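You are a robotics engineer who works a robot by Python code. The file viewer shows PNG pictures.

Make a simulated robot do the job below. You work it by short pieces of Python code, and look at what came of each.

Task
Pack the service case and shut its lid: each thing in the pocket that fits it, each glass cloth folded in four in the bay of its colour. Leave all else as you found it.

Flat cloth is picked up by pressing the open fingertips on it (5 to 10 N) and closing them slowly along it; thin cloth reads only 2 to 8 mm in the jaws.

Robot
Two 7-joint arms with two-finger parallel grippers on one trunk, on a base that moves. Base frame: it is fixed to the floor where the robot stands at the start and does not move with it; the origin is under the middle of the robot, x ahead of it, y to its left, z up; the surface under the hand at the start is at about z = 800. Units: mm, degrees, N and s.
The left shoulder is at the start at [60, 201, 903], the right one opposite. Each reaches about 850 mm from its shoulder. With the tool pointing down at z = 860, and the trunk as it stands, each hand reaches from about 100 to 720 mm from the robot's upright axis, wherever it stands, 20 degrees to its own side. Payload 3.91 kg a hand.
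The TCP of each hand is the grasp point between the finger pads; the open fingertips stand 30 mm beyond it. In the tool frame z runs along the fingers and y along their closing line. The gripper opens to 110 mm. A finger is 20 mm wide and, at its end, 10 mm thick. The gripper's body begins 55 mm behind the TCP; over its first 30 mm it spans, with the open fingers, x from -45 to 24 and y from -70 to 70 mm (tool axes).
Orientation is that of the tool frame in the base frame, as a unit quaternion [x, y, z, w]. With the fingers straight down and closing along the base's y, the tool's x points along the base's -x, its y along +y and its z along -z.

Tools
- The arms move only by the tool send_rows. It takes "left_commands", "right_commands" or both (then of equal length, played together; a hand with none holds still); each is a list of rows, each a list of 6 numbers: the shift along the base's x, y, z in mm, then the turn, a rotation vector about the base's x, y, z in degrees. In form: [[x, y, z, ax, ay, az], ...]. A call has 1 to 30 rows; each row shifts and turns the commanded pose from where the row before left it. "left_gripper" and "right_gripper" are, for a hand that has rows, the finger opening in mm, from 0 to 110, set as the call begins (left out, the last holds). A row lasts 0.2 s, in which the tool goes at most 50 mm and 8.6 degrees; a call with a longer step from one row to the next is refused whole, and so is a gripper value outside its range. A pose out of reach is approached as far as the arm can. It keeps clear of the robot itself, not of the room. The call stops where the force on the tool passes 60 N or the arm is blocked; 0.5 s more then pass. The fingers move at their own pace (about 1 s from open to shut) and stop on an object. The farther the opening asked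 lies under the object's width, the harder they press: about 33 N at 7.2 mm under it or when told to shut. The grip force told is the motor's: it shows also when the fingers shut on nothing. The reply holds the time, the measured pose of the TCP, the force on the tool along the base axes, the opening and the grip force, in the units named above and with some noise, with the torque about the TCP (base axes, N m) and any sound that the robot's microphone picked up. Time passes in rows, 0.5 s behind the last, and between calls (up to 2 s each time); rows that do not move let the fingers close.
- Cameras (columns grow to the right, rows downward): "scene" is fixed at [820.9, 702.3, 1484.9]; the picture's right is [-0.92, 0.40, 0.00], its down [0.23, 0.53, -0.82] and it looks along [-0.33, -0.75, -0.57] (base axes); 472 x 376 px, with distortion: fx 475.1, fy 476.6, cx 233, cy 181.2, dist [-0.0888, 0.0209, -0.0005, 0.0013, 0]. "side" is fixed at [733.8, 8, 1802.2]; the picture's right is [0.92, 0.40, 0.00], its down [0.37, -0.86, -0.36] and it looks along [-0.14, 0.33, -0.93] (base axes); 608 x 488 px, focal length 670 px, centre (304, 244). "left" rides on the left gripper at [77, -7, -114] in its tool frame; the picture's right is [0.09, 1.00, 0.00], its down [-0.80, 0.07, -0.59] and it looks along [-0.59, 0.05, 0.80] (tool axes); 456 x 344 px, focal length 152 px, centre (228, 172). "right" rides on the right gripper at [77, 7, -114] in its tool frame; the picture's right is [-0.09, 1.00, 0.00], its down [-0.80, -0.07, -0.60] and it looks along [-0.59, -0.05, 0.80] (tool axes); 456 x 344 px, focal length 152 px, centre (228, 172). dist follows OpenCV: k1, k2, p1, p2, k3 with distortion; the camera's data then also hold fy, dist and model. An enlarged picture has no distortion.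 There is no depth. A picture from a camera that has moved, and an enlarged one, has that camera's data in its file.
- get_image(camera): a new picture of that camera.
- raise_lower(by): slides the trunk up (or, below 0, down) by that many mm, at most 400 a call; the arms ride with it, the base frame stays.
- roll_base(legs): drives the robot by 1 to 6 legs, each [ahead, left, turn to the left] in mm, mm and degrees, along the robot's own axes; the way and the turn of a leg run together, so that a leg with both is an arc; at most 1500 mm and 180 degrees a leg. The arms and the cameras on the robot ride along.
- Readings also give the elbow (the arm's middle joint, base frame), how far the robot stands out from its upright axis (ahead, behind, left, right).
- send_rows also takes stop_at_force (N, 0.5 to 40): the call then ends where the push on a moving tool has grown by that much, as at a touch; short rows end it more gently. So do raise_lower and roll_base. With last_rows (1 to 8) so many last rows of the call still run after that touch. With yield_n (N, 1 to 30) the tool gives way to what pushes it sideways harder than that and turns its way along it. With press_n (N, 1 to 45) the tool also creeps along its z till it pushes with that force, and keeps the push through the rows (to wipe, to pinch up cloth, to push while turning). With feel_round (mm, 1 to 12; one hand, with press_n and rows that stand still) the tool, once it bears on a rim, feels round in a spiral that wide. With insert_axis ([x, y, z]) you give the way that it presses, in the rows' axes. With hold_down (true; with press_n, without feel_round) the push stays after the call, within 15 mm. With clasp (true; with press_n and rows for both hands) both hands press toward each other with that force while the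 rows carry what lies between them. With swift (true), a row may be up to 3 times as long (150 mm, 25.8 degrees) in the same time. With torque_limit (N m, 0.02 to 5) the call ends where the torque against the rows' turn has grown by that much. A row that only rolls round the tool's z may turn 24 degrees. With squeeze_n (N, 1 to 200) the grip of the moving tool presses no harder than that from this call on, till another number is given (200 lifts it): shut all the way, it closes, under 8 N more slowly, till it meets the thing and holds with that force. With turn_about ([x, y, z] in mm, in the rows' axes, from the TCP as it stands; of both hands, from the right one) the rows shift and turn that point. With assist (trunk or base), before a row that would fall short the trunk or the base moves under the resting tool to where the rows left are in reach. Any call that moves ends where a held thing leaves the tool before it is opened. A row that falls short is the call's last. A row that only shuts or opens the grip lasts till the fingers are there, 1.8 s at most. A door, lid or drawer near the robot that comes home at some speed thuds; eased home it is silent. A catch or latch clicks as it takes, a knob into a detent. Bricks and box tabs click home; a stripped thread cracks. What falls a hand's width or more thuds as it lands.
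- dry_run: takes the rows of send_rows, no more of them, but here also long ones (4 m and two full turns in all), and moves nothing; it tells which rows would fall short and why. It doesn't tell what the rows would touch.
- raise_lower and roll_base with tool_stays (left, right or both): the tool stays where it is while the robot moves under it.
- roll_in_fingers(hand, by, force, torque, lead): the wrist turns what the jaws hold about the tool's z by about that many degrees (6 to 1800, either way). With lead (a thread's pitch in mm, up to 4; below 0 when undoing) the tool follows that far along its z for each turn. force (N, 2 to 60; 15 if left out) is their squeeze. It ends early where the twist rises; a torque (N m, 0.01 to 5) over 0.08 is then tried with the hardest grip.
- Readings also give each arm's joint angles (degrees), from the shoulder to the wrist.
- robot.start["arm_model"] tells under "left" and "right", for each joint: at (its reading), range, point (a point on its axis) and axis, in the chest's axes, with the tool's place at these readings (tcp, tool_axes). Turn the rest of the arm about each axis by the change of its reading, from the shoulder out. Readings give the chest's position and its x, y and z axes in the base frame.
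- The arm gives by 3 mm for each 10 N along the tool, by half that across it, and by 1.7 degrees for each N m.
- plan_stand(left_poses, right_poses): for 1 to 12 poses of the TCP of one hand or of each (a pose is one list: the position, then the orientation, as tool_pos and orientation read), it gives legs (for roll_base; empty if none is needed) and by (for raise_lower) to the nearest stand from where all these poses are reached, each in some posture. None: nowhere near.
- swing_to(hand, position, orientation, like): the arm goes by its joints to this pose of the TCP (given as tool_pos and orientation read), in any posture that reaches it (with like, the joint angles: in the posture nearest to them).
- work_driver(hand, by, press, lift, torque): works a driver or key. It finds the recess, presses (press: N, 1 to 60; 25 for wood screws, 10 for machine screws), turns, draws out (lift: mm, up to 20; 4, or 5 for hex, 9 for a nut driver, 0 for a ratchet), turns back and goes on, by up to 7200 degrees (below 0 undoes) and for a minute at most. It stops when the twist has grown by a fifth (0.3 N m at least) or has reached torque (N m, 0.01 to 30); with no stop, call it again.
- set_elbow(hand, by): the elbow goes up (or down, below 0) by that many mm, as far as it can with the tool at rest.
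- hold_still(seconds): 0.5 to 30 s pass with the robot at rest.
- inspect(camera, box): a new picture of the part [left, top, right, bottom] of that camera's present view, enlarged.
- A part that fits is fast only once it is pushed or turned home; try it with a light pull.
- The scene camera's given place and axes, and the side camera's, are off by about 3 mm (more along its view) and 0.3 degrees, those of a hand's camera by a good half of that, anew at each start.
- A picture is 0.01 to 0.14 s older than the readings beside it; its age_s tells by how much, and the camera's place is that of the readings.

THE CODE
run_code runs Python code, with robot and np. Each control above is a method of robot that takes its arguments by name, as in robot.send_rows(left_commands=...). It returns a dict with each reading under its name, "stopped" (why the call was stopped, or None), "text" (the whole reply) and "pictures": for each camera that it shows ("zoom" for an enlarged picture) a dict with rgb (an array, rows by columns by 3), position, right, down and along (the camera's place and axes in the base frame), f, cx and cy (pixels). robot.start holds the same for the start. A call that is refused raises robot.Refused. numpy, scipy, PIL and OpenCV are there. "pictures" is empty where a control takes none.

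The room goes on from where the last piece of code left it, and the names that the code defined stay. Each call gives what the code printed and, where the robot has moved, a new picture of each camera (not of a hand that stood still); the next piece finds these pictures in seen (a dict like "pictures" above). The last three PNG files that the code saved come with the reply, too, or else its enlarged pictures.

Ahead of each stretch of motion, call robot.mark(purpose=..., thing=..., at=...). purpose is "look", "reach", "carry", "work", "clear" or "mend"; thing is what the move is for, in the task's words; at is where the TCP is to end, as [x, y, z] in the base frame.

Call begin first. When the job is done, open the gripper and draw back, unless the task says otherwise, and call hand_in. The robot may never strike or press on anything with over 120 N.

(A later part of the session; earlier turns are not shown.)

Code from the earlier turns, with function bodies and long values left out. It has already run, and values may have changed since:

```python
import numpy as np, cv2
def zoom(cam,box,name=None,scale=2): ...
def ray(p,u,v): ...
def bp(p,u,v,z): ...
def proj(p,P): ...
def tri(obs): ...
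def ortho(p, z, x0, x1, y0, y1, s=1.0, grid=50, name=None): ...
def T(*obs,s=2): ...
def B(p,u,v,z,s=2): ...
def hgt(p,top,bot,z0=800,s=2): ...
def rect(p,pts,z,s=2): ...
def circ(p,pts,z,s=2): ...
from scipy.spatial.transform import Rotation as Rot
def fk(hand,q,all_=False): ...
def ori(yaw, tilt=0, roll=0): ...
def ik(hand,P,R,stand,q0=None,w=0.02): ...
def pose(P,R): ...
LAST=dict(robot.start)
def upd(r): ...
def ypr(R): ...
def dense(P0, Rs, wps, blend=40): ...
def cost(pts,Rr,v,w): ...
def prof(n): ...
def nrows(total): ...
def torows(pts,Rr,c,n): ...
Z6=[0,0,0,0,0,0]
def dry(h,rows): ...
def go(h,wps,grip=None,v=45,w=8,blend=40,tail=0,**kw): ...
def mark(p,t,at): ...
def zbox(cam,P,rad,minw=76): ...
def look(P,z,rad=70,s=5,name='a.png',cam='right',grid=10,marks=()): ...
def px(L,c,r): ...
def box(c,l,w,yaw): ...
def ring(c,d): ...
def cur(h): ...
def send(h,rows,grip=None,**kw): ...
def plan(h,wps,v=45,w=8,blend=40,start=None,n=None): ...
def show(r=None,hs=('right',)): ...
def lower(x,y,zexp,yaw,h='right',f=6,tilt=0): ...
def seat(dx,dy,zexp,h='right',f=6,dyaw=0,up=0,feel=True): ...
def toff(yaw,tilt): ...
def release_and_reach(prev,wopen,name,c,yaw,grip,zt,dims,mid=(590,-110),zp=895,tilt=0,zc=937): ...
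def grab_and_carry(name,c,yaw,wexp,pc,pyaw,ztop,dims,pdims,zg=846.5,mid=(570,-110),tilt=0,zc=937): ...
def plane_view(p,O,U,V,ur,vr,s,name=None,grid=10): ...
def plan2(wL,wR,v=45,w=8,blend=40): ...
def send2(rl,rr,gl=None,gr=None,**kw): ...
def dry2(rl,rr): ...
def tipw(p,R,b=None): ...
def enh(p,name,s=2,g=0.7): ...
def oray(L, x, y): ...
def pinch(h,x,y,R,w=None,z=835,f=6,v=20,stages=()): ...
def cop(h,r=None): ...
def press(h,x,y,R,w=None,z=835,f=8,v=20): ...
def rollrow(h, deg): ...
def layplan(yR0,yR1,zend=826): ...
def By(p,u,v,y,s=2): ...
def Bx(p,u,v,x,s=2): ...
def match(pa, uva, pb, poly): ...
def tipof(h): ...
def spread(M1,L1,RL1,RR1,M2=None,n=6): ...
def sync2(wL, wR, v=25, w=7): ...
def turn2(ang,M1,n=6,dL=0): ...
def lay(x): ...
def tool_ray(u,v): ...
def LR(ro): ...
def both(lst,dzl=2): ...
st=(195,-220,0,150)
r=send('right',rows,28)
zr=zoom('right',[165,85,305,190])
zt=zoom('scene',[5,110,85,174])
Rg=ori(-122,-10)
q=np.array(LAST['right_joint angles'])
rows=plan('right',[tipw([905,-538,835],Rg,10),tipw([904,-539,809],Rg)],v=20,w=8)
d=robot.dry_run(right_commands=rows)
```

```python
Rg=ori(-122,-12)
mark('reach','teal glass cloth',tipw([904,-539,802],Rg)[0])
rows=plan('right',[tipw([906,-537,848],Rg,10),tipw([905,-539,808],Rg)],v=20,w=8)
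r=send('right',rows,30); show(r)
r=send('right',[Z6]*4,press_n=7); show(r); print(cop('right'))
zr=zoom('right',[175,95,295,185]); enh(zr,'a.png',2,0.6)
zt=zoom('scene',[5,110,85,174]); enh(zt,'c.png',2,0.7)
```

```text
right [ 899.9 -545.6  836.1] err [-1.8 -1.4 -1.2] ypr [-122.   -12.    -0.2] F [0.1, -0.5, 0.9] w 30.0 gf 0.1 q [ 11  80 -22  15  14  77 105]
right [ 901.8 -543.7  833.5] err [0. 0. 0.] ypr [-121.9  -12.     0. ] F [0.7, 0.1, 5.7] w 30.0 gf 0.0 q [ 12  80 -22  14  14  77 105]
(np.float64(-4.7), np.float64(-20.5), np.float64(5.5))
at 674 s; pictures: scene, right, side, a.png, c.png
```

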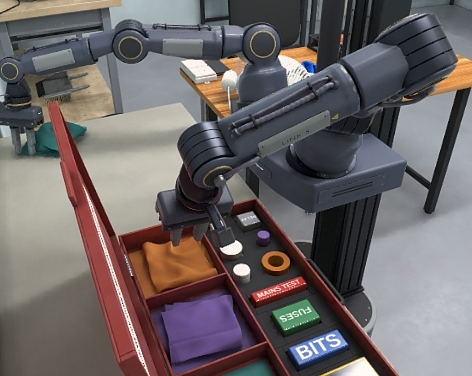

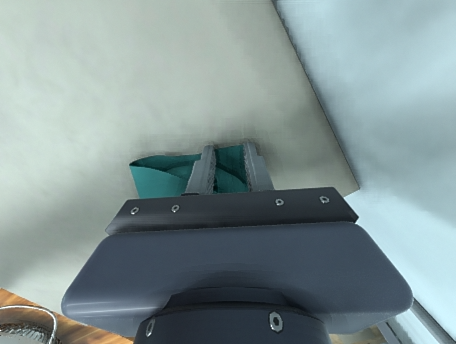

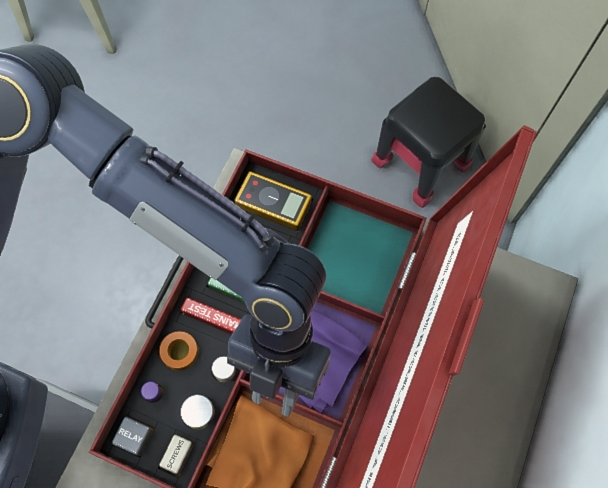

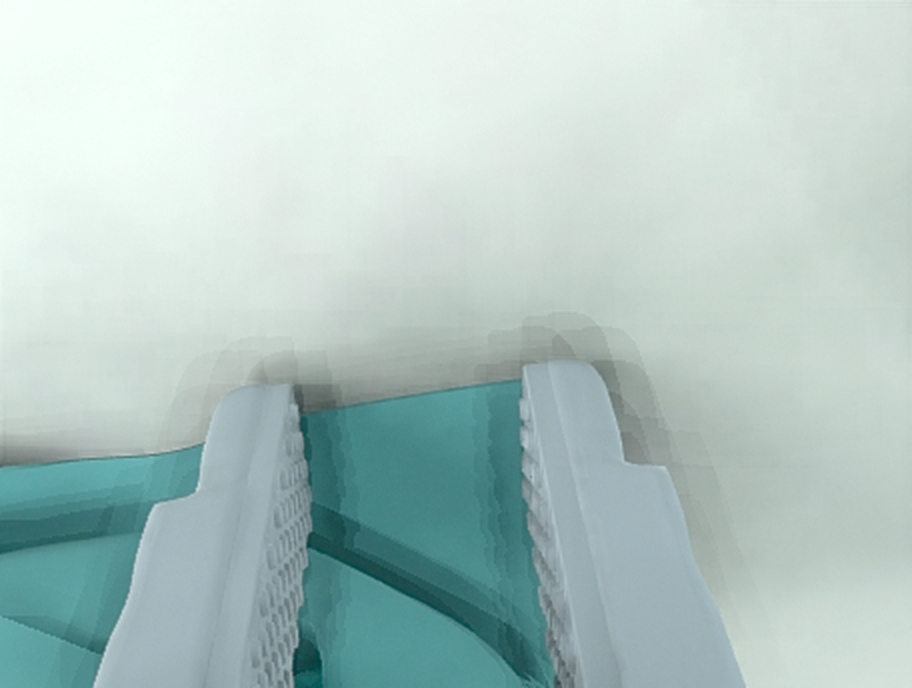

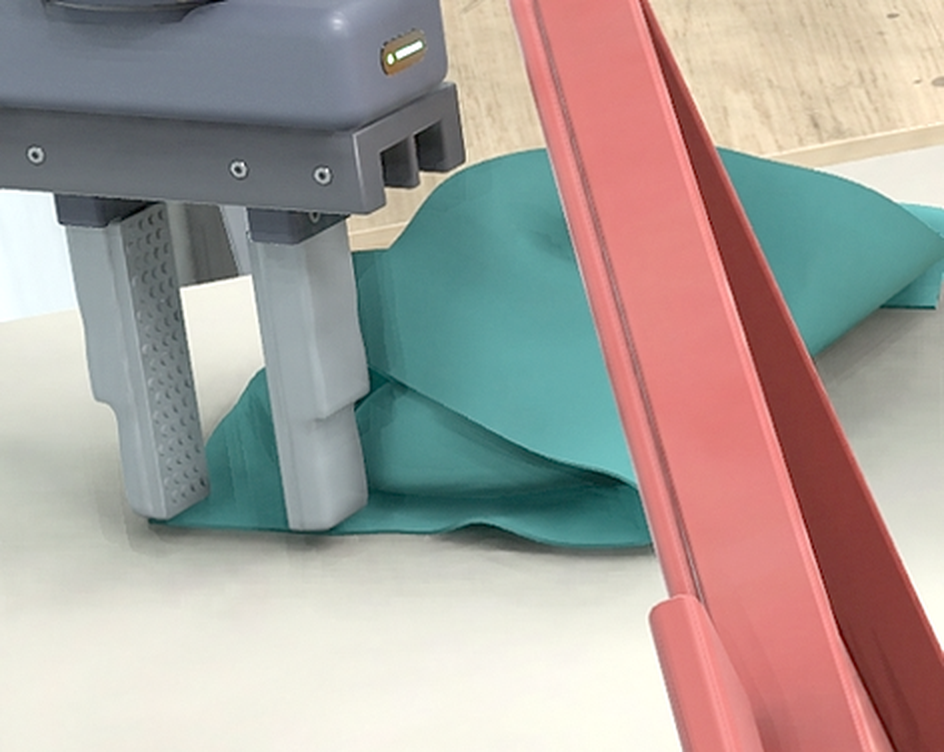

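```python
u=np.array([-0.824,0.566]); n=np.array([-0.566,-0.824])
c=B(zt,148,521,802); print('corner',c, 'tip',tipof('right'))
def un(p): d=np.array(p[:2])-c[:2]; return round(d@u,1),round(d@n,1)
print('tip',un(tipof('right')))
for uv,z in (((305,412),802),((522,380),802),((310,535),805),((420,595),805),((525,675),805),((140,535),806),((0,552),806)):
    p_=B(zr,*uv,z); print(uv,p_,un(p_))
```

```text
corner [ 926.8 -548.5  802. ] tip [ 905.10899257 -538.44301904  804.17552181]
tip (np.float64(23.6), np.float64(4.0))
(305, 412) [ 894.7 -529.6  802. ] (np.float64(37.1), np.float64(2.6))
(522, 380) [ 922.  -544.1  802. ] (np.float64(6.4), np.float64(-0.9))
(310, 535) [ 884.5 -544.   805. ] (np.float64(37.4), np.float64(20.2))
(420, 595) [ 891.7 -561.2  805. ] (np.float64(21.7), np.float64(30.3))
(525, 675) [ 896.6 -581.7  805. ] (np.float64(6.1), np.float64(44.4))
(140, 535) [ 864.8 -529.   806. ] (np.float64(62.1), np.float64(19.0))
(0, 552) [ 846.4 -518.8  806. ] (np.float64(83.1), np.float64(21.0))
at 674 s; pictures: none, as the robot has not moved
```

```python
r=send('right',[rollrow('right',-1.6)]+[Z6]*3,press_n=8); show(r); print(cop('right'))
cy=cop('right')[1]
if abs(cy)>12:
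    r=send('right',[rollrow('right',np.sign(cy)*1.2)]+[Z6]*2,press_n=8); print(cop('right'))
r=send('right',[Z6]*7,0,press_n=8); show(r)
zr=zoom('right',[175,95,295,185]); enh(zr,'a.png',2,0.6)
zt=zoom('scene',[5,110,85,174]); enh(zt,'c.png',2,0.7)
```

```text
right [ 902.4 -545.   833. ] err [0. 0. 0.] ypr [-121.9  -11.9   -0.6] F [1.0, -1.3, 8.2] w 30.3 gf 0.2 q [ 12  83 -22   9  14  81 106]
(np.float64(16.0), np.float64(-5.4), np.float64(8.2))
right [ 902.2 -543.2  831.8] err [0. 0. 0.] ypr [-121.8  -11.9   -1.2] F [0.2, -1.4, 8.2] w 3.0 gf 4.2 q [ 14  86 -22   2  14  85 107]
at 681 s; pictures: scene, right, side, a.png, c.png
```

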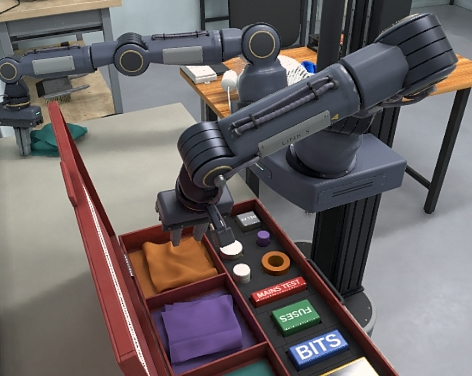

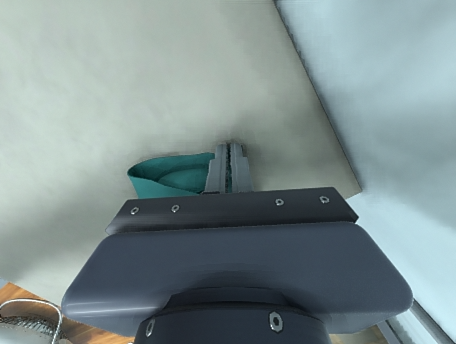

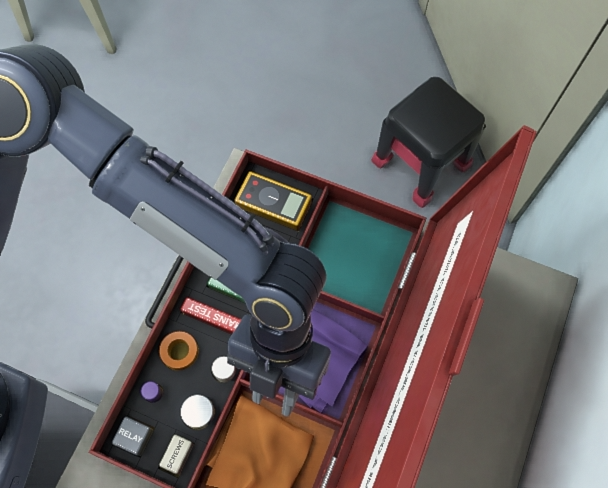

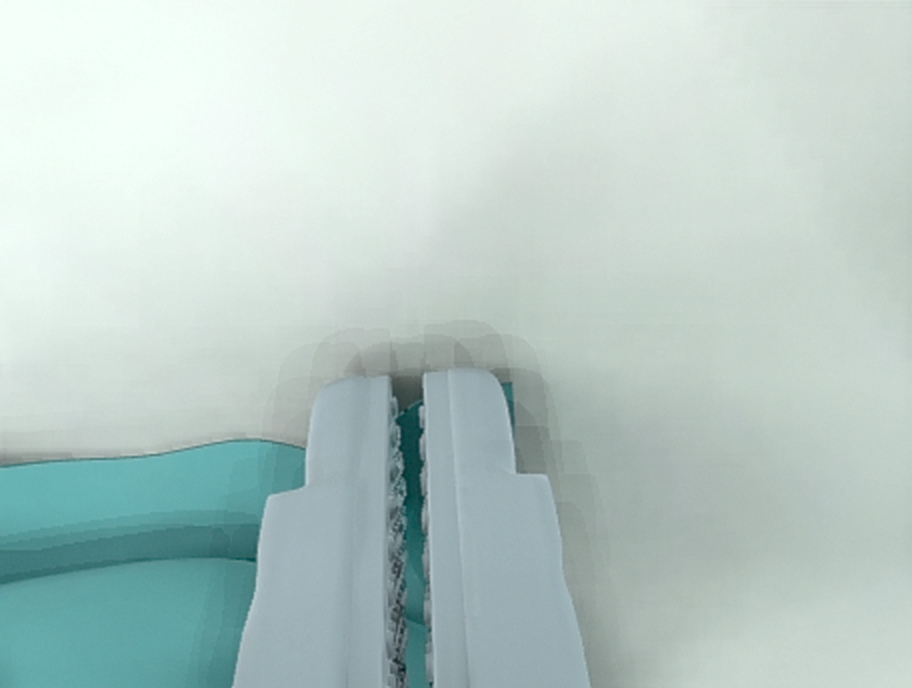

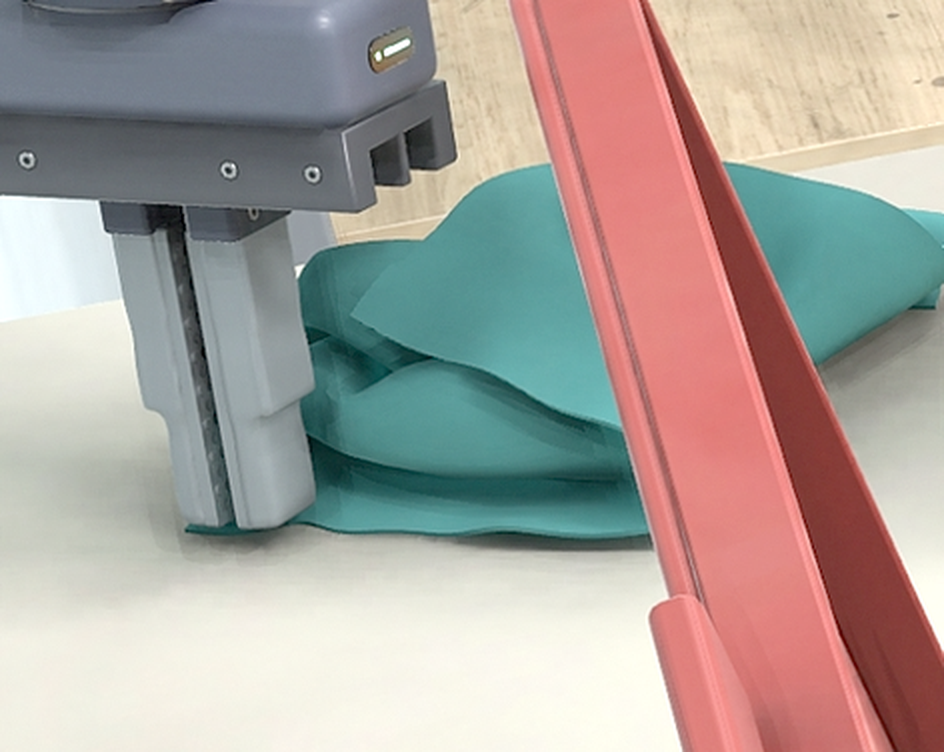

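```python
mark('work','teal glass cloth',[880,-535,870])
rows=plan('right',[tipw([899,-535,835],Rg)],v=10)
r=send('right',rows); show(r)
zr=zoom('right',[175,95,295,185]); enh(zr,'a.png',2,0.6)
zt=zoom('scene',[5,105,85,169]); enh(zt,'c.png',2,0.7)
```

```text
right [ 894.5 -540.   861.5] err [-1.2  0.2 -2.9] ypr [-121.9  -11.9   -0.4] F [1.8, 1.5, 1.3] w 1.7 gf 32.9 q [  9  74 -22  22  14  76 105]
at 684 s; pictures: scene, right, side, a.png, c.png
```

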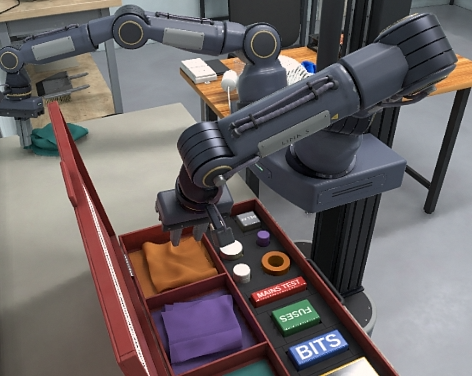

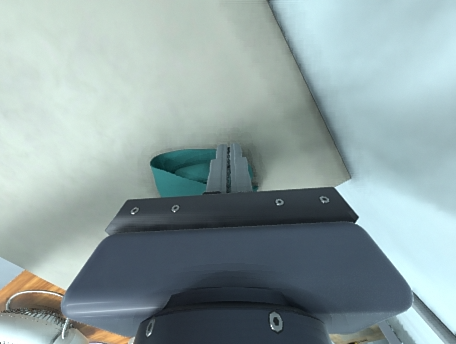

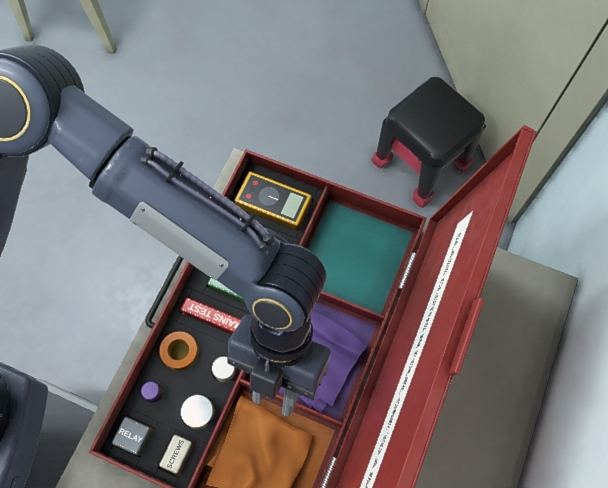

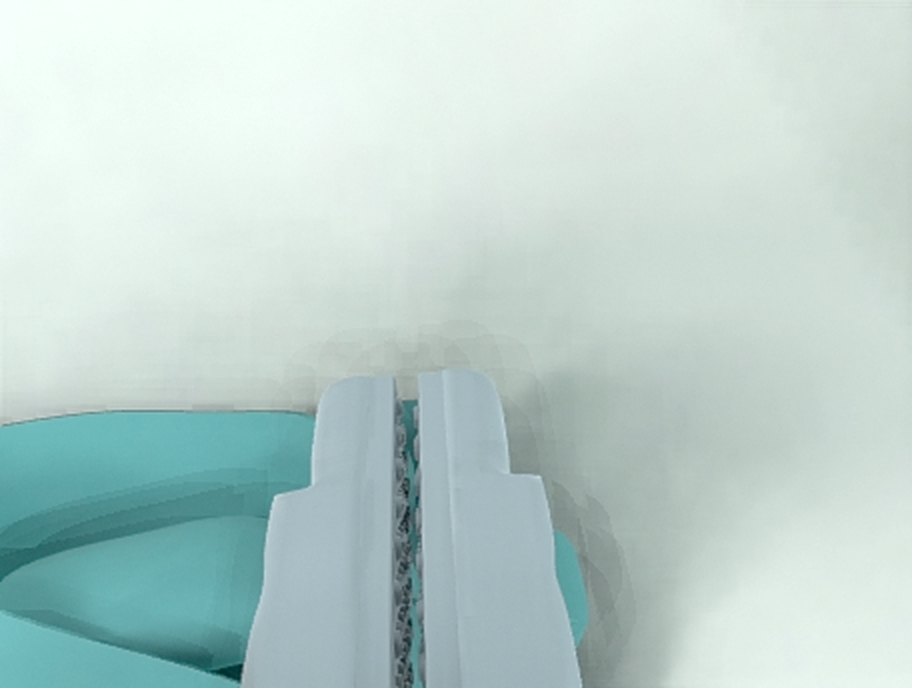

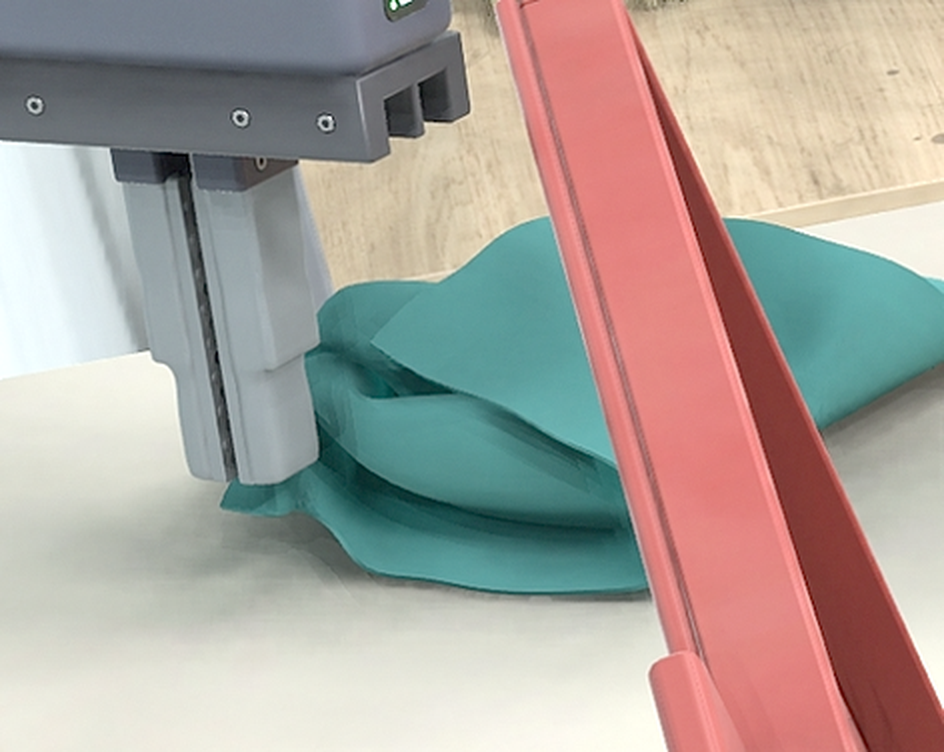

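```python
mark('work','teal glass cloth',[665,-370,1203])
wR=[tipw([865,-530,920],ori(-110,-5)),tipw([800,-500,1050],ori(-60,5)),tipw([735,-440,1150],ori(20,15)),tipw([665,-360,1178],ori(90,25))]
wL=[tipw([648,90,955],ori(-90,35)),tipw([648,20,975],ori(-90,50)),tipw([650,-70,980],ori(-90,62)),tipw([655,-150,978],ori(-90,70))]
rl,rr=sync2(wL,wR,v=24,w=8)
print(len(rl))
d=robot.dry_run(left_commands=rl[:30],right_commands=rr[:30]); print(d['text'][:300])
qq=np.array(LAST['right_joint angles'])
for w_ in wR:
    o=ik('right',w_[0],w_[1],st,qq); print(o); qq=o[0]
```

```text
31
every row is in reach
(array([  2.,  64., -25.,  31.,   8.,  82.,  97.]), np.float64(0.0), np.float64(0.0), array([ 556., -482., 1192.]))
(array([-12.,  43., -21.,  51., -10.,  84.,  57.]), np.float64(0.0), np.float64(0.0), array([ 479., -463., 1301.]))
(array([-13.,  21.,  -5.,  69., -15.,  79., -12.]), np.float64(0.0), np.float64(0.0), array([ 370., -505., 1359.]))
(array([ -4.,  19.,  10.,  70.,   2.,  91., -76.]), np.float64(0.0), np.float64(0.0), array([ 362., -525., 1356.]))
at 685 s; pictures: scene, side
```

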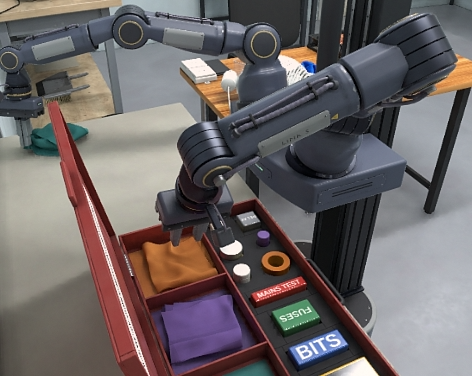

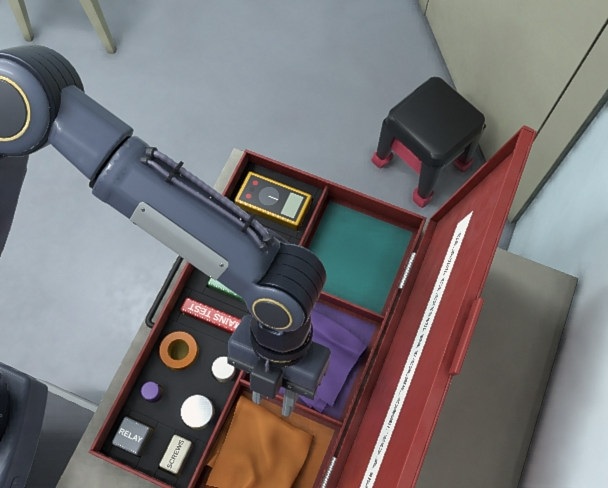

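```python
rl,rr=sync2(wL,wR,v=26,w=8.3); print(len(rl))
r=send2(rl,rr,22,None); show(r,('left','right'))
r=upd(robot.hold_still(seconds=1.0))
zs=zoom('scene',[60,0,220,160]); enh(zs,'a.png',2,0.7)
zl=zoom('left',[130,60,330,210]); enh(zl,'b.png',2,0.6)
zr=zoom('right',[140,50,320,190]); enh(zr,'c.png',2,0.6)
```

```text
30
left [ 654.4 -121.2  984.1] err [-0.6  0.6 -4.2] ypr [-90.4  69.5   0.1] F [-0.6, 0.1, -0.3] w 22.2 gf 0.1 q [ 54  58  64 102  -1  48 -94]
right [ 664.  -373.7 1201.8] err [-1.  -1.1 -3.3] ypr [89.8 24.9 -0.1] F [0.3, 0.8, -0.1] w 1.7 gf 32.5 q [ -5  18   8  71   2  90 -77]
at 697 s; pictures: scene, right, left, side, a.png, b.png, c.png
```

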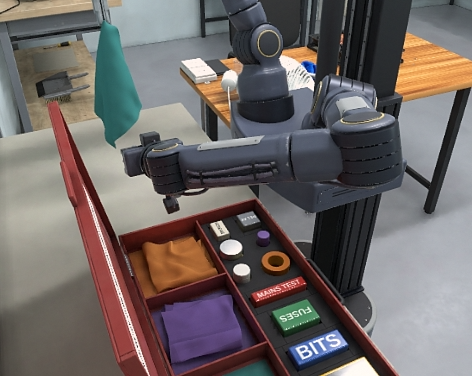

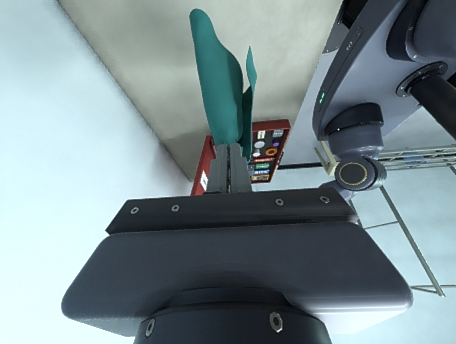

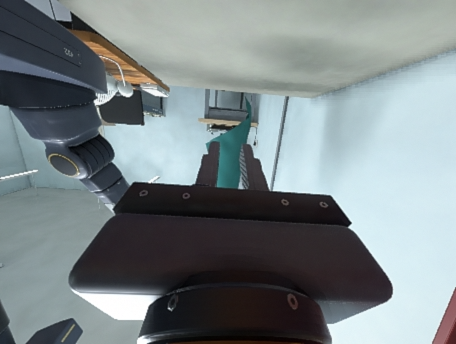

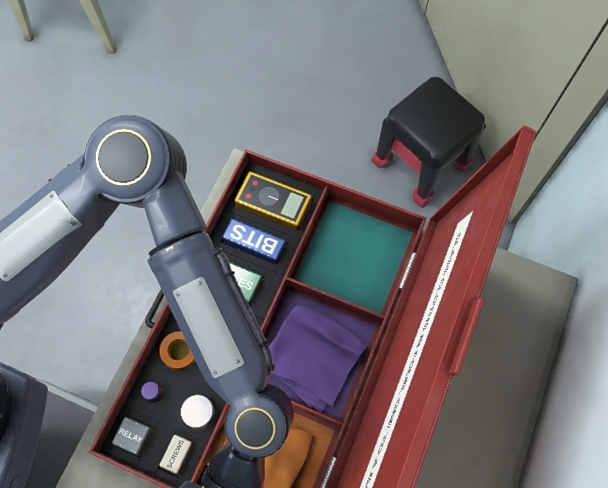

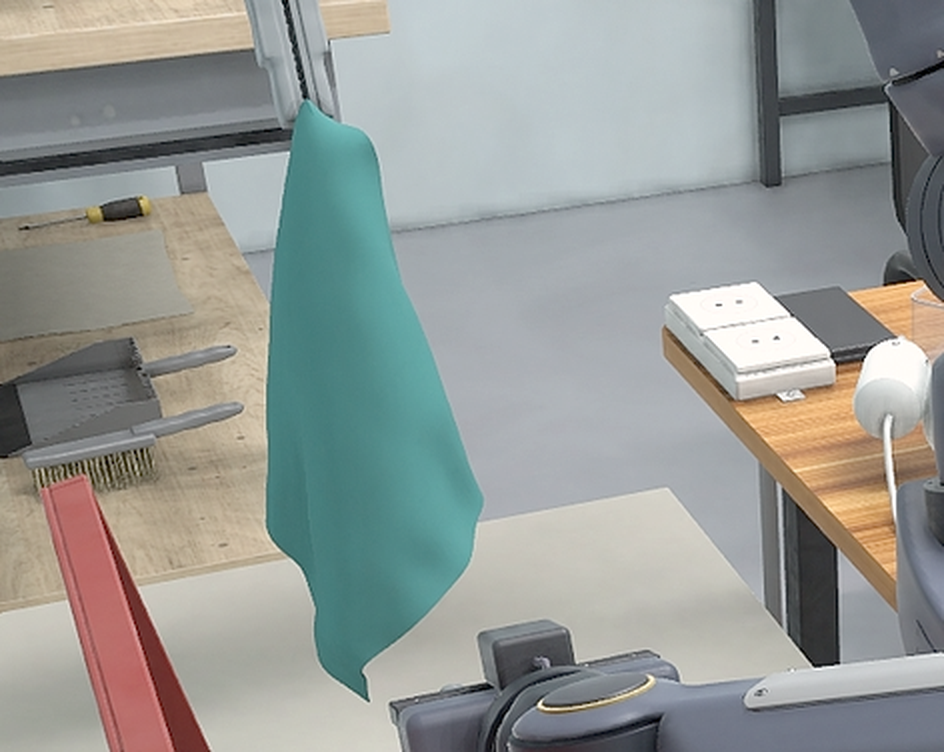

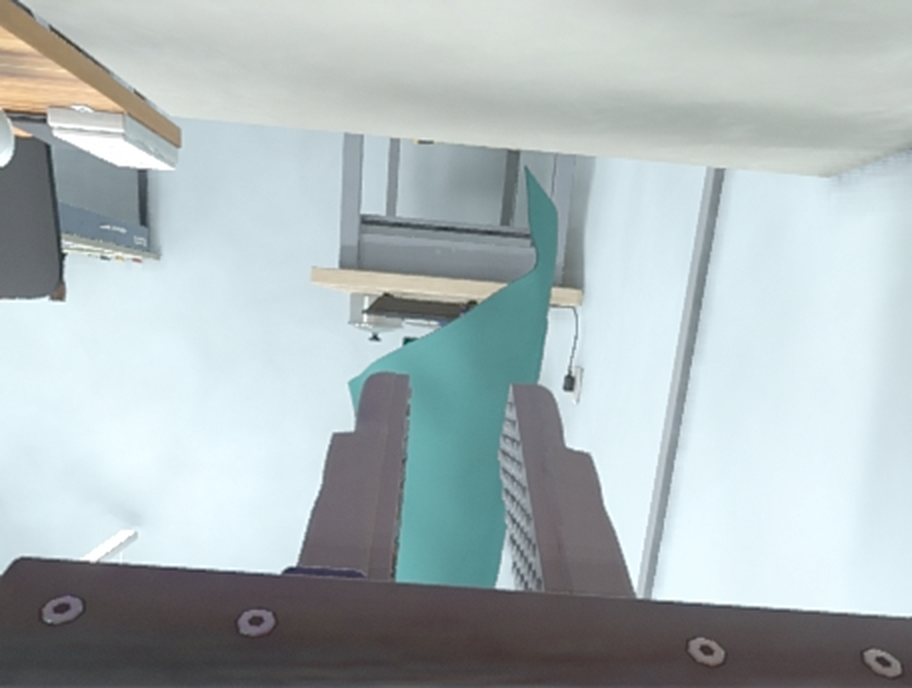

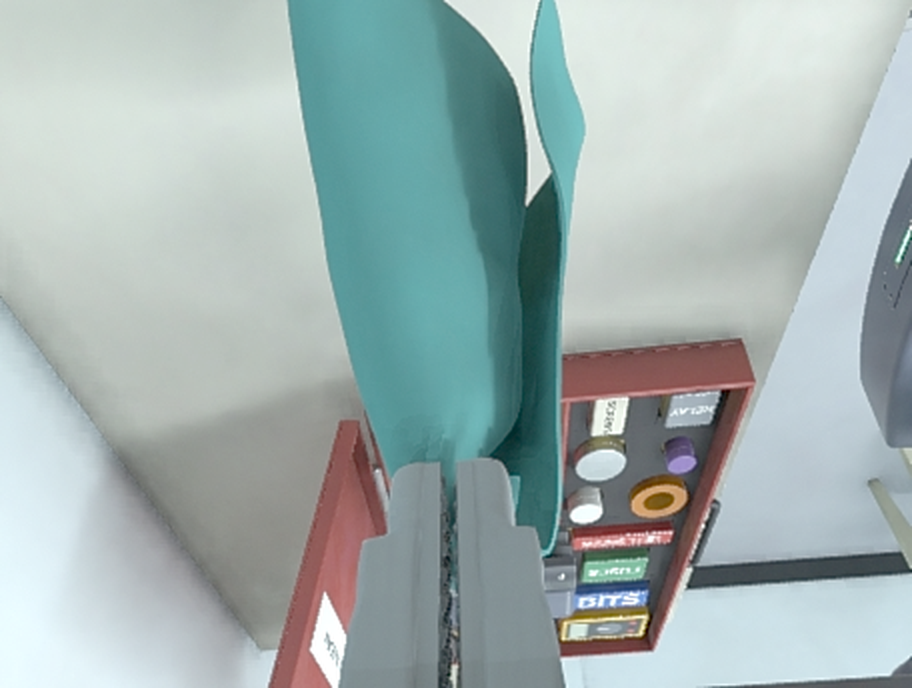

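```python
zr=zoom('right',[150,0,310,170]); enh(zr,'c.png',2,0.6)
zs=zoom('scene',[85,70,165,150]); enh(zs,'a.png',2,0.6)
zl=zoom('left',[190,90,280,170]); enh(zl,'b.png',2,0.6)
```

```text
at 699 s; pictures: c.png, a.png, b.png
```

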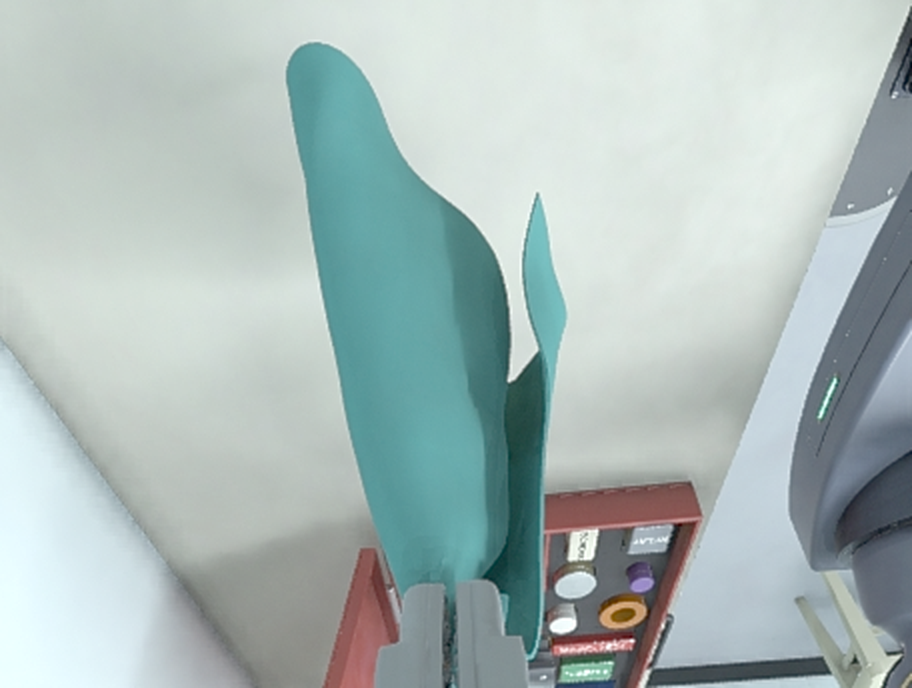

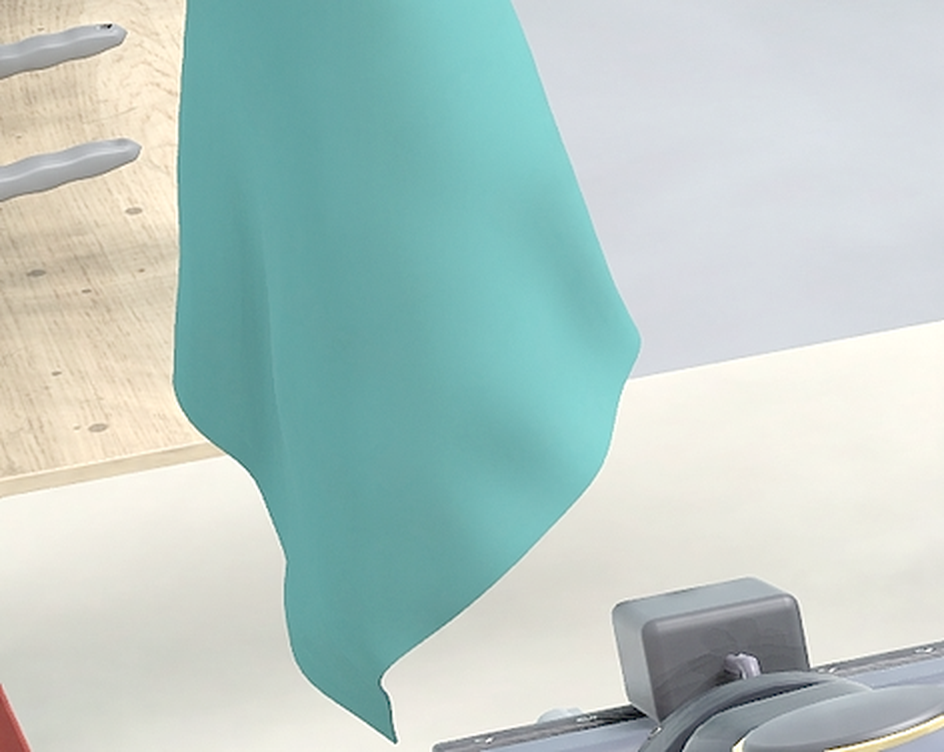

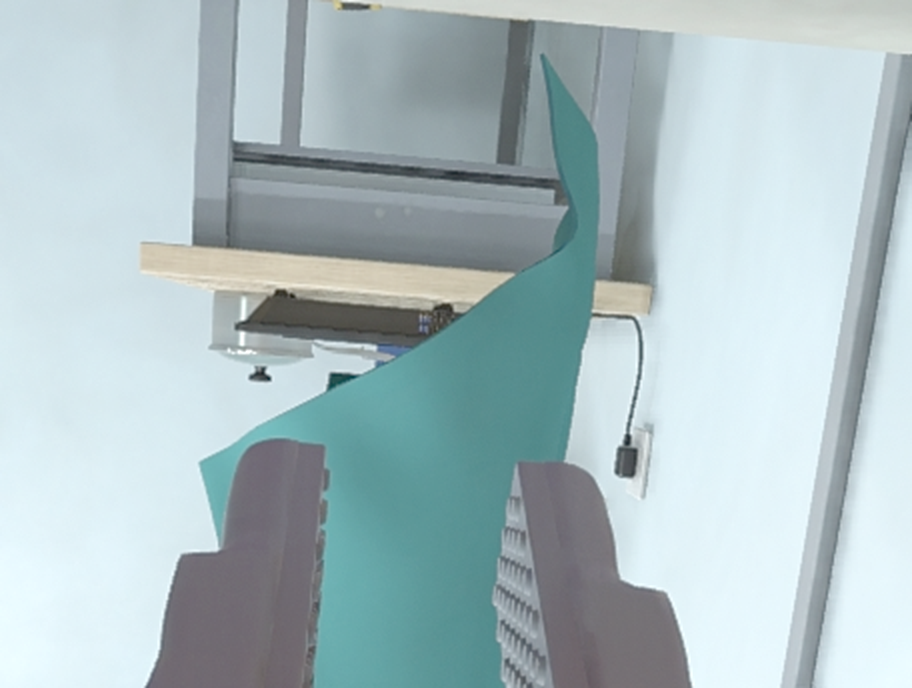

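```python
print('P4',T((zr,538,192),(zl,200,462),(zs,640,342)))
print('P4 r+l',T((zr,538,192),(zl,200,462)),'r+s',T((zr,538,192),(zs,640,342)),'l+s',T((zl,200,462),(zs,640,342)))
print('P3',T((zl,543,53),(zs,396,744)))
print('held',tipof('right'))
# edges near P4
for uv in ((523,262),(527,300),(540,350),(545,420),(540,650)): print('L',uv,match(zr,uv,zs,[(640,342),(590,210),(520,0),(440,-220),(400,-400)]))
for uv in ((550,260),(566,316),(555,380)): print('R',uv,match(zr,uv,zs,[(640,342),(618,400),(605,465),(560,520),(490,587),(385,672)]))
for uv in ((618,400),(605,465),(560,520),(490,587)): print('S',uv,match(zs,uv,zl,[(200,462),(260,425),(400,358),(460,318),(520,272),(570,240)]))
```

```text
P4 (array([ 608.1, -359.8,  977.6]), [array([14.1, 11.6]), array([  5.8, -22.5]), array([-21.2, -15.2])])
P4 r+l (array([ 612.8, -372.3,  989.8]), [array([11.4,  1.4]), array([15.4, -1.7])]) r+s (array([ 608.1, -361.6,  964.7]), [array([12.4,  1.4]), array([-19.2,   5.6])]) l+s (array([ 608.3, -319.3,  986.3]), [array([-3.5,  0.4]), array([-3.4,  1. ])])
P3 (array([ 684.5, -315.3,  887.5]), [array([-1.7,  1.1]), array([-1.2,  1.2])])
held [ 665.00114512 -360.00245543 1177.9963662 ]
L (523, 262) (np.float64(33.9), array([ 618.1, -356.2, 1006.6]), array([590., 210.]))
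L (527, 300) (np.float64(27.8), array([ 618.5, -344.7, 1011.8]), array([590., 210.]))
L (540, 350) (np.float64(14.0), array([ 617.5, -328.7, 1019.4]), array([590., 210.]))
L (545, 420) (np.float64(2.2), array([ 615.7, -287.3, 1009.7]), array([630., 314.]))
L (540, 650) (np.float64(0.3), array([ 638. , -332. , 1171.3]), array([ 403., -385.]))
R (550, 260) (np.float64(0.1), array([ 611.4, -335.3,  961.4]), array([616., 408.]))
R (566, 316) (np.float64(0.3), array([ 605.9, -322.6,  984.8]), array([640., 342.]))
R (555, 380) (np.float64(0.0), array([ 610.7, -299.1,  996.3]), array([640., 342.]))
S (618, 400) (np.float64(0.5), array([ 617.4, -301.6,  980.5]), array([222., 448.]))
S (605, 465) (np.float64(0.1), array([ 626.7, -282.1,  973.5]), array([258., 427.]))
S (560, 520) (np.float64(0.0), array([ 641.1, -274.2,  965. ]), array([324., 394.]))
S (490, 587) (np.float64(0.4), array([ 661.1, -270. ,  952.8]), array([422., 343.]))
at 699 s; pictures: none, as the robot has not moved
```

```python
print(match(zr,(538,192),zs,[(640,342),(618,400),(605,465),(560,520),(490,587),(385,672)]))
o,d=ray(zr,538/2,192/2); H=np.array([664,-361,1174.5])
for t in np.arange(300,380,15): p_=o+d*t; print(np.round(p_),round(np.linalg.norm(p_-H)),np.round(proj(zs,p_)*2))
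H2=np.array([680,-375,1178.]); Q=Rot.from_euler('z',-155,degrees=True)
P4e=H2+Q.apply(np.array([618,-372,950])-H); print(P4e)
RR=ori(-65,25); RL=ori(-65,75)
Lw=P4e+100*np.array([np.cos(np.radians(115)),np.sin(np.radians(115)),0])+[0,0,25]
wR=[tipw([670,-365,1178],ori(40,25)),tipw([675,-370,1178],ori(-12,25)),tipw(H2,RR)]
L0=tipof('left')
wL=[tipw(L0+(Lw-L0)*t,ori(-90+25*t,70+5*t)) for t in (0.33,0.66,1)]
rl,rr=sync2(wL,wR,v=26,w=7); print(len(rl),Lw,dry2(rl,rr))
print(ik('left',*wL[-1],st,LAST['left_joint angles'])); print(ik('right',*wR[-1],st,[-5,18,8,71,2,90,60]))
```

```text
(np.float64(0.5), array([ 614.9, -351.5,  935.7]), array([599., 472.]))
[ 623. -377.  998.] 183 [518. 225.]
[ 621. -372.  984.] 196 [536. 281.]
[ 619. -366.  970.] 209 [554. 336.]
[ 618. -360.  956.] 223 [572. 391.]
[ 616. -354.  942.] 237 [590. 445.]
[ 614. -349.  929.] 251 [607. 500.]
[ 717.04135732 -345.5901743   953.5       ]
24 [ 674.77953115 -254.9593956   978.5       ] True
(array([ 45.,  64.,  65., 120.,   4.,  -4., -89.]), np.float64(0.0), np.float64(0.0), array([ 470.,  232., 1120.]))
(array([-32.,  26.,  -0.,  71., -42.,  97.,  95.]), np.float64(0.0), np.float64(0.0), array([ 376., -453., 1366.]))
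at 699 s; pictures: scene, side
```

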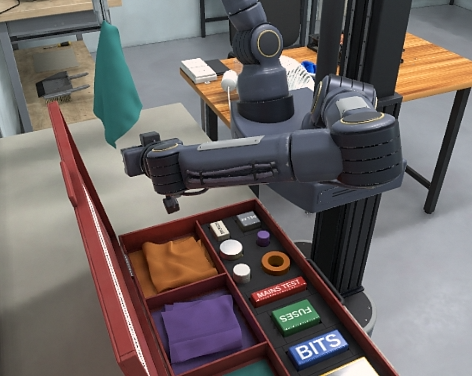

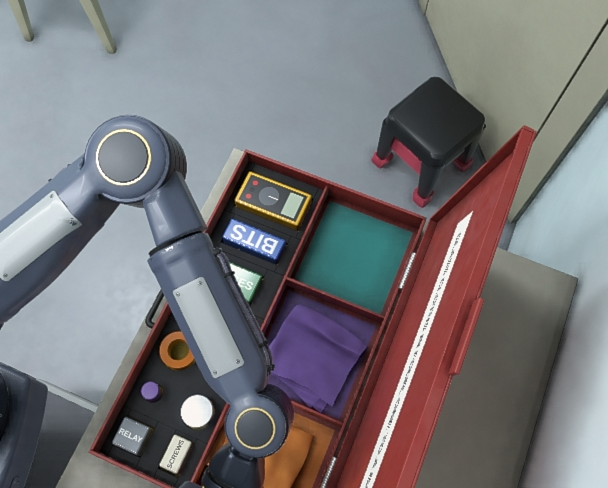

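```python
H2=np.array([665,-375,1178.]); Q=Rot.from_euler('z',-170,degrees=True)
P4e=H2+Q.apply(np.array([617,-357,947])-H); print(P4e)
RR=ori(-80,22); RL=ori(-80,70)
Lw=P4e+125*np.array([np.cos(np.radians(100)),np.sin(np.radians(100)),0])+[0,0,30]
wR=[tipw([665,-365,1178],ori(33,24)),tipw([665,-370,1178],ori(-23,23)),tipw(H2,RR)]
wL=[tipw(L0+(Lw-L0)*t,ori(-90+10*t,70)) for t in (0.33,0.66,1)]
rl,rr=sync2(wL,wR,v=26,w=7); print(len(rl),Lw,dry2(rl,rr))
mark('reach','teal glass cloth',wL[-1][0])
r=send2(rl,rr); show(r,('left','right'))
r=upd(robot.hold_still(seconds=1.0))
zr=zoom('right',[150,0,310,170]); enh(zr,'c.png',2,0.6)
zs=zoom('scene',[70,70,160,150]); enh(zs,'a.png',2,0.6)
zl=zoom('left',[150,70,300,190]); enh(zl,'b.png',2,0.6)
```

```text
[ 711.9805571  -370.77776666  950.5       ]
27 [ 690.27453489 -247.67679754  980.5       ] True
left [ 683.4 -219.1  986.9] err [-1.9  0.8 -3.9] ypr [-80.5  69.7  -0.2] F [-0.1, -0.5, -0.9] w 22.2 gf 0.0 q [ 40  60  60 105   1  24 -86]
right [ 660.5 -365.8 1200.9] err [-2.5 -1.9 -4.9] ypr [-79.9  22.1  -0.3] F [-0.6, -1.4, -0.2] w 1.7 gf 32.9 q [-35  26  -6  69 -36 102 107]
at 707 s; pictures: scene, right, left, side, c.png, a.png, b.png
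```

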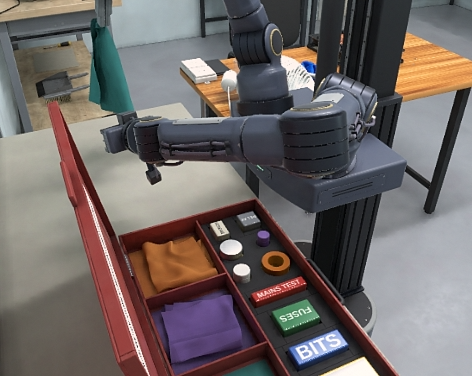

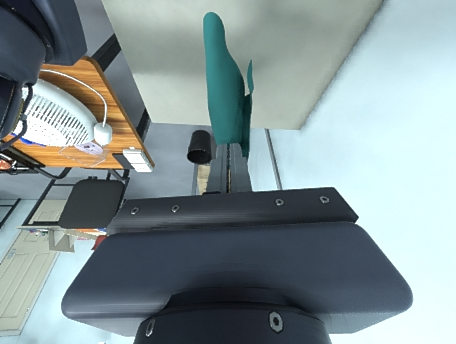

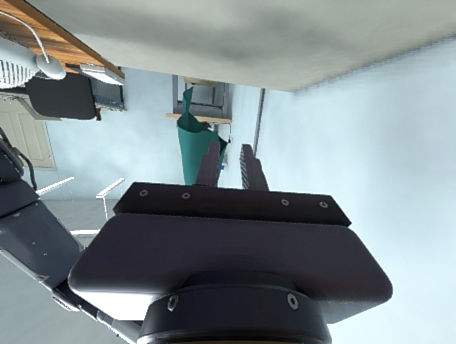

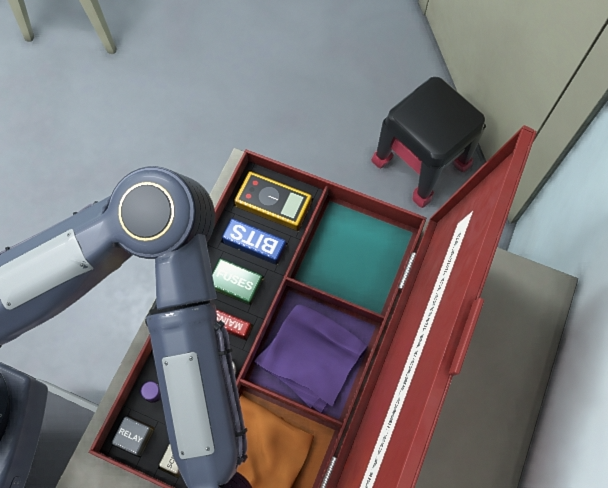

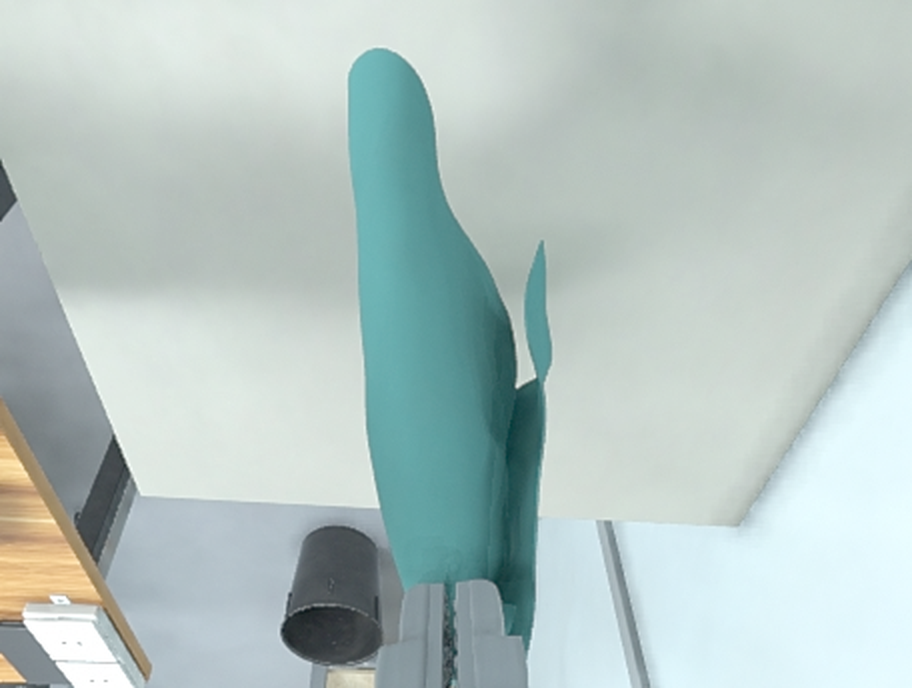

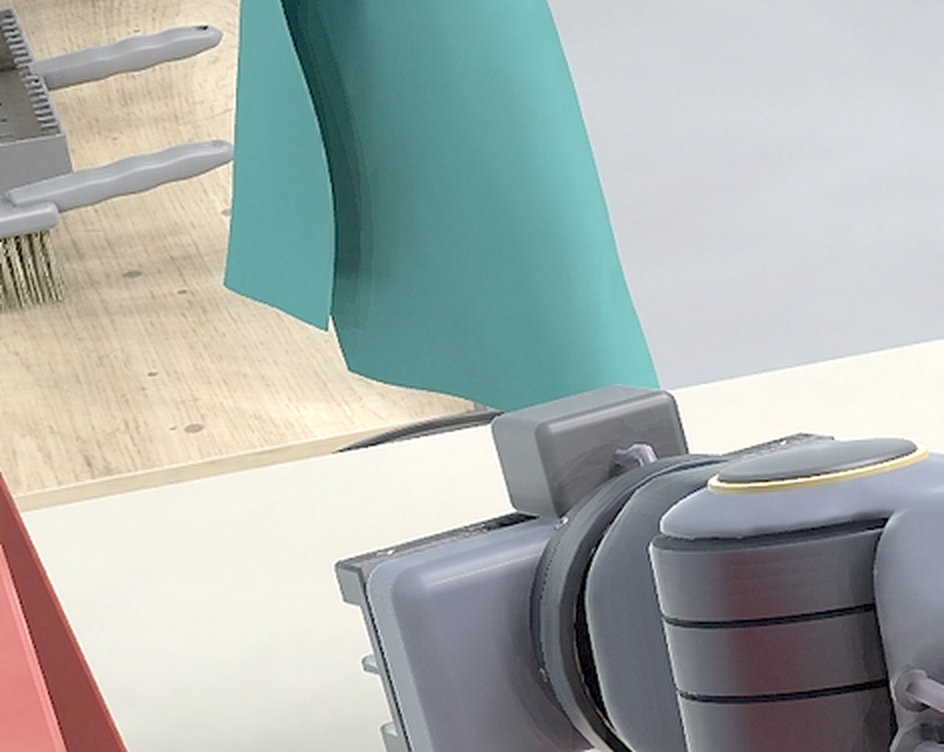

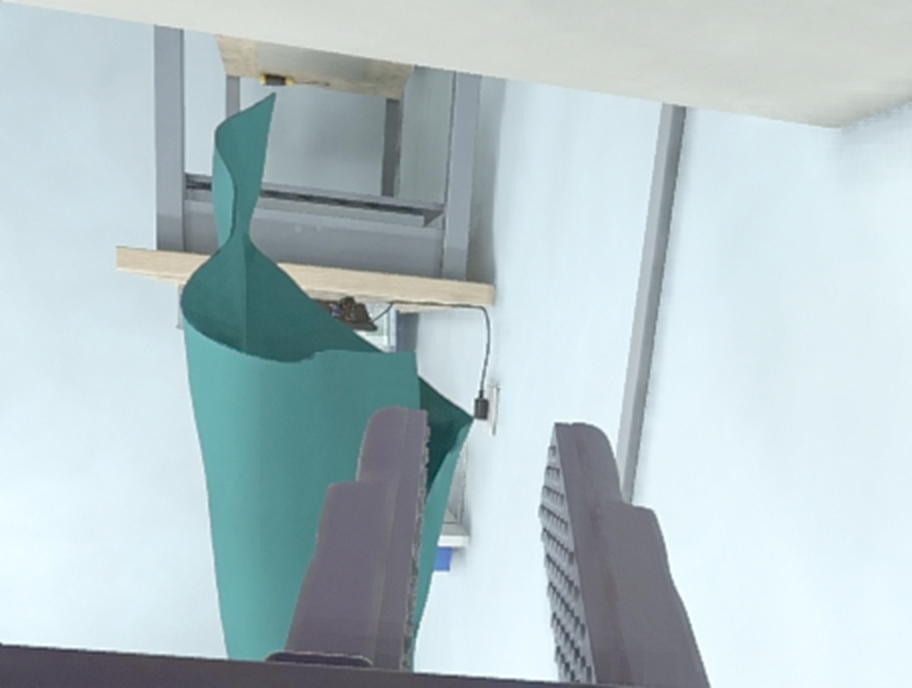

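```python
print('P4?',T((zr,542,240),(zs,328,330)))
print('bend',T((zs,225,288),(zl,473,417)), T((zs,225,288),(zr,552,365)))
print('P2',T((zs,350,372),(zl,414,352)))
print('P3 ray'); H=cur('right')[0]+30*cur('right')[1].apply([0,0,1]); print('hold',H)
for uv in ((335,240),(320,120),(285,0)): print(uv,match(zs,uv,zr,[(542,240),(526,290),(527,330),(538,378),(545,420),(537,600)]))
for uv in ((430,392),(500,412)): print(uv,match(zs,uv,zl,[(414,352),(320,352),(290,360),(230,350),(185,315)]))
print('lobe',match(zr,(378,48),zl,[(320,352),(290,360),(230,350),(185,315),(185,290)]))
```

```text
P4? (array([ 702.7, -362.4,  990.1]), [array([-2. , -1.1]), array([-3.8, -0.6])])
bend (array([ 720.2, -409.9,  983.7]), [array([-1. ,  0.8]), array([-0.8,  0.4])]) (array([ 721. , -417.3,  981.8]), [array([-4.3, -1.1]), array([-1.9, -1.2])])
P2 (array([ 694.3, -393.3,  961.8]), [array([-1.1,  0.8]), array([-0.9,  0.4])])
P3 ray
hold [ 662.26425587 -376.8407238  1173.61510184]
(335, 240) (np.float64(4.3), array([ 697.7, -351.6, 1018.5]), array([542., 240.]))
(320, 120) (np.float64(0.1), array([ 693.5, -365.2, 1044.1]), array([527., 313.]))
(285, 0) (np.float64(0.1), array([ 696.1, -371.6, 1073.5]), array([538., 378.]))
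(430, 392) (np.float64(0.9), array([ 676.5, -373.2,  962.2]), array([363., 352.]))
(500, 412) (np.float64(0.6), array([ 662.4, -353.3,  962.6]), array([320., 352.]))
lobe (np.float64(0.2), array([ 637.4, -319.9,  961.6]), array([223., 344.]))
at 707 s; pictures: none, as the robot has not moved
```

```python
RL=ori(-82,76)
mark('reach','teal glass cloth',tipw([709,-384,1008],RL)[0])
rows=plan('left',[tipw([699,-310,1008],RL,15),tipw([709,-384,1008],RL)],v=16)
r=send('left',rows,22); show(r,('left',))
zr=zoom('right',[180,20,300,150]); enh(zr,'c.png',2,0.6)
zl=zoom('left',[170,80,290,180]); enh(zl,'b.png',2,0.6)
```

```text
left [ 703.4 -355.6 1011.2] err [-1.6 -0.4 -4.1] ypr [-82.3  75.5  -0. ] F [0.7, -0.6, -0.6] w 22.2 gf 0.1 q [ 19  69  59  94   1  16 -83]
at 710 s; pictures: scene, left, side, c.png, b.png
```

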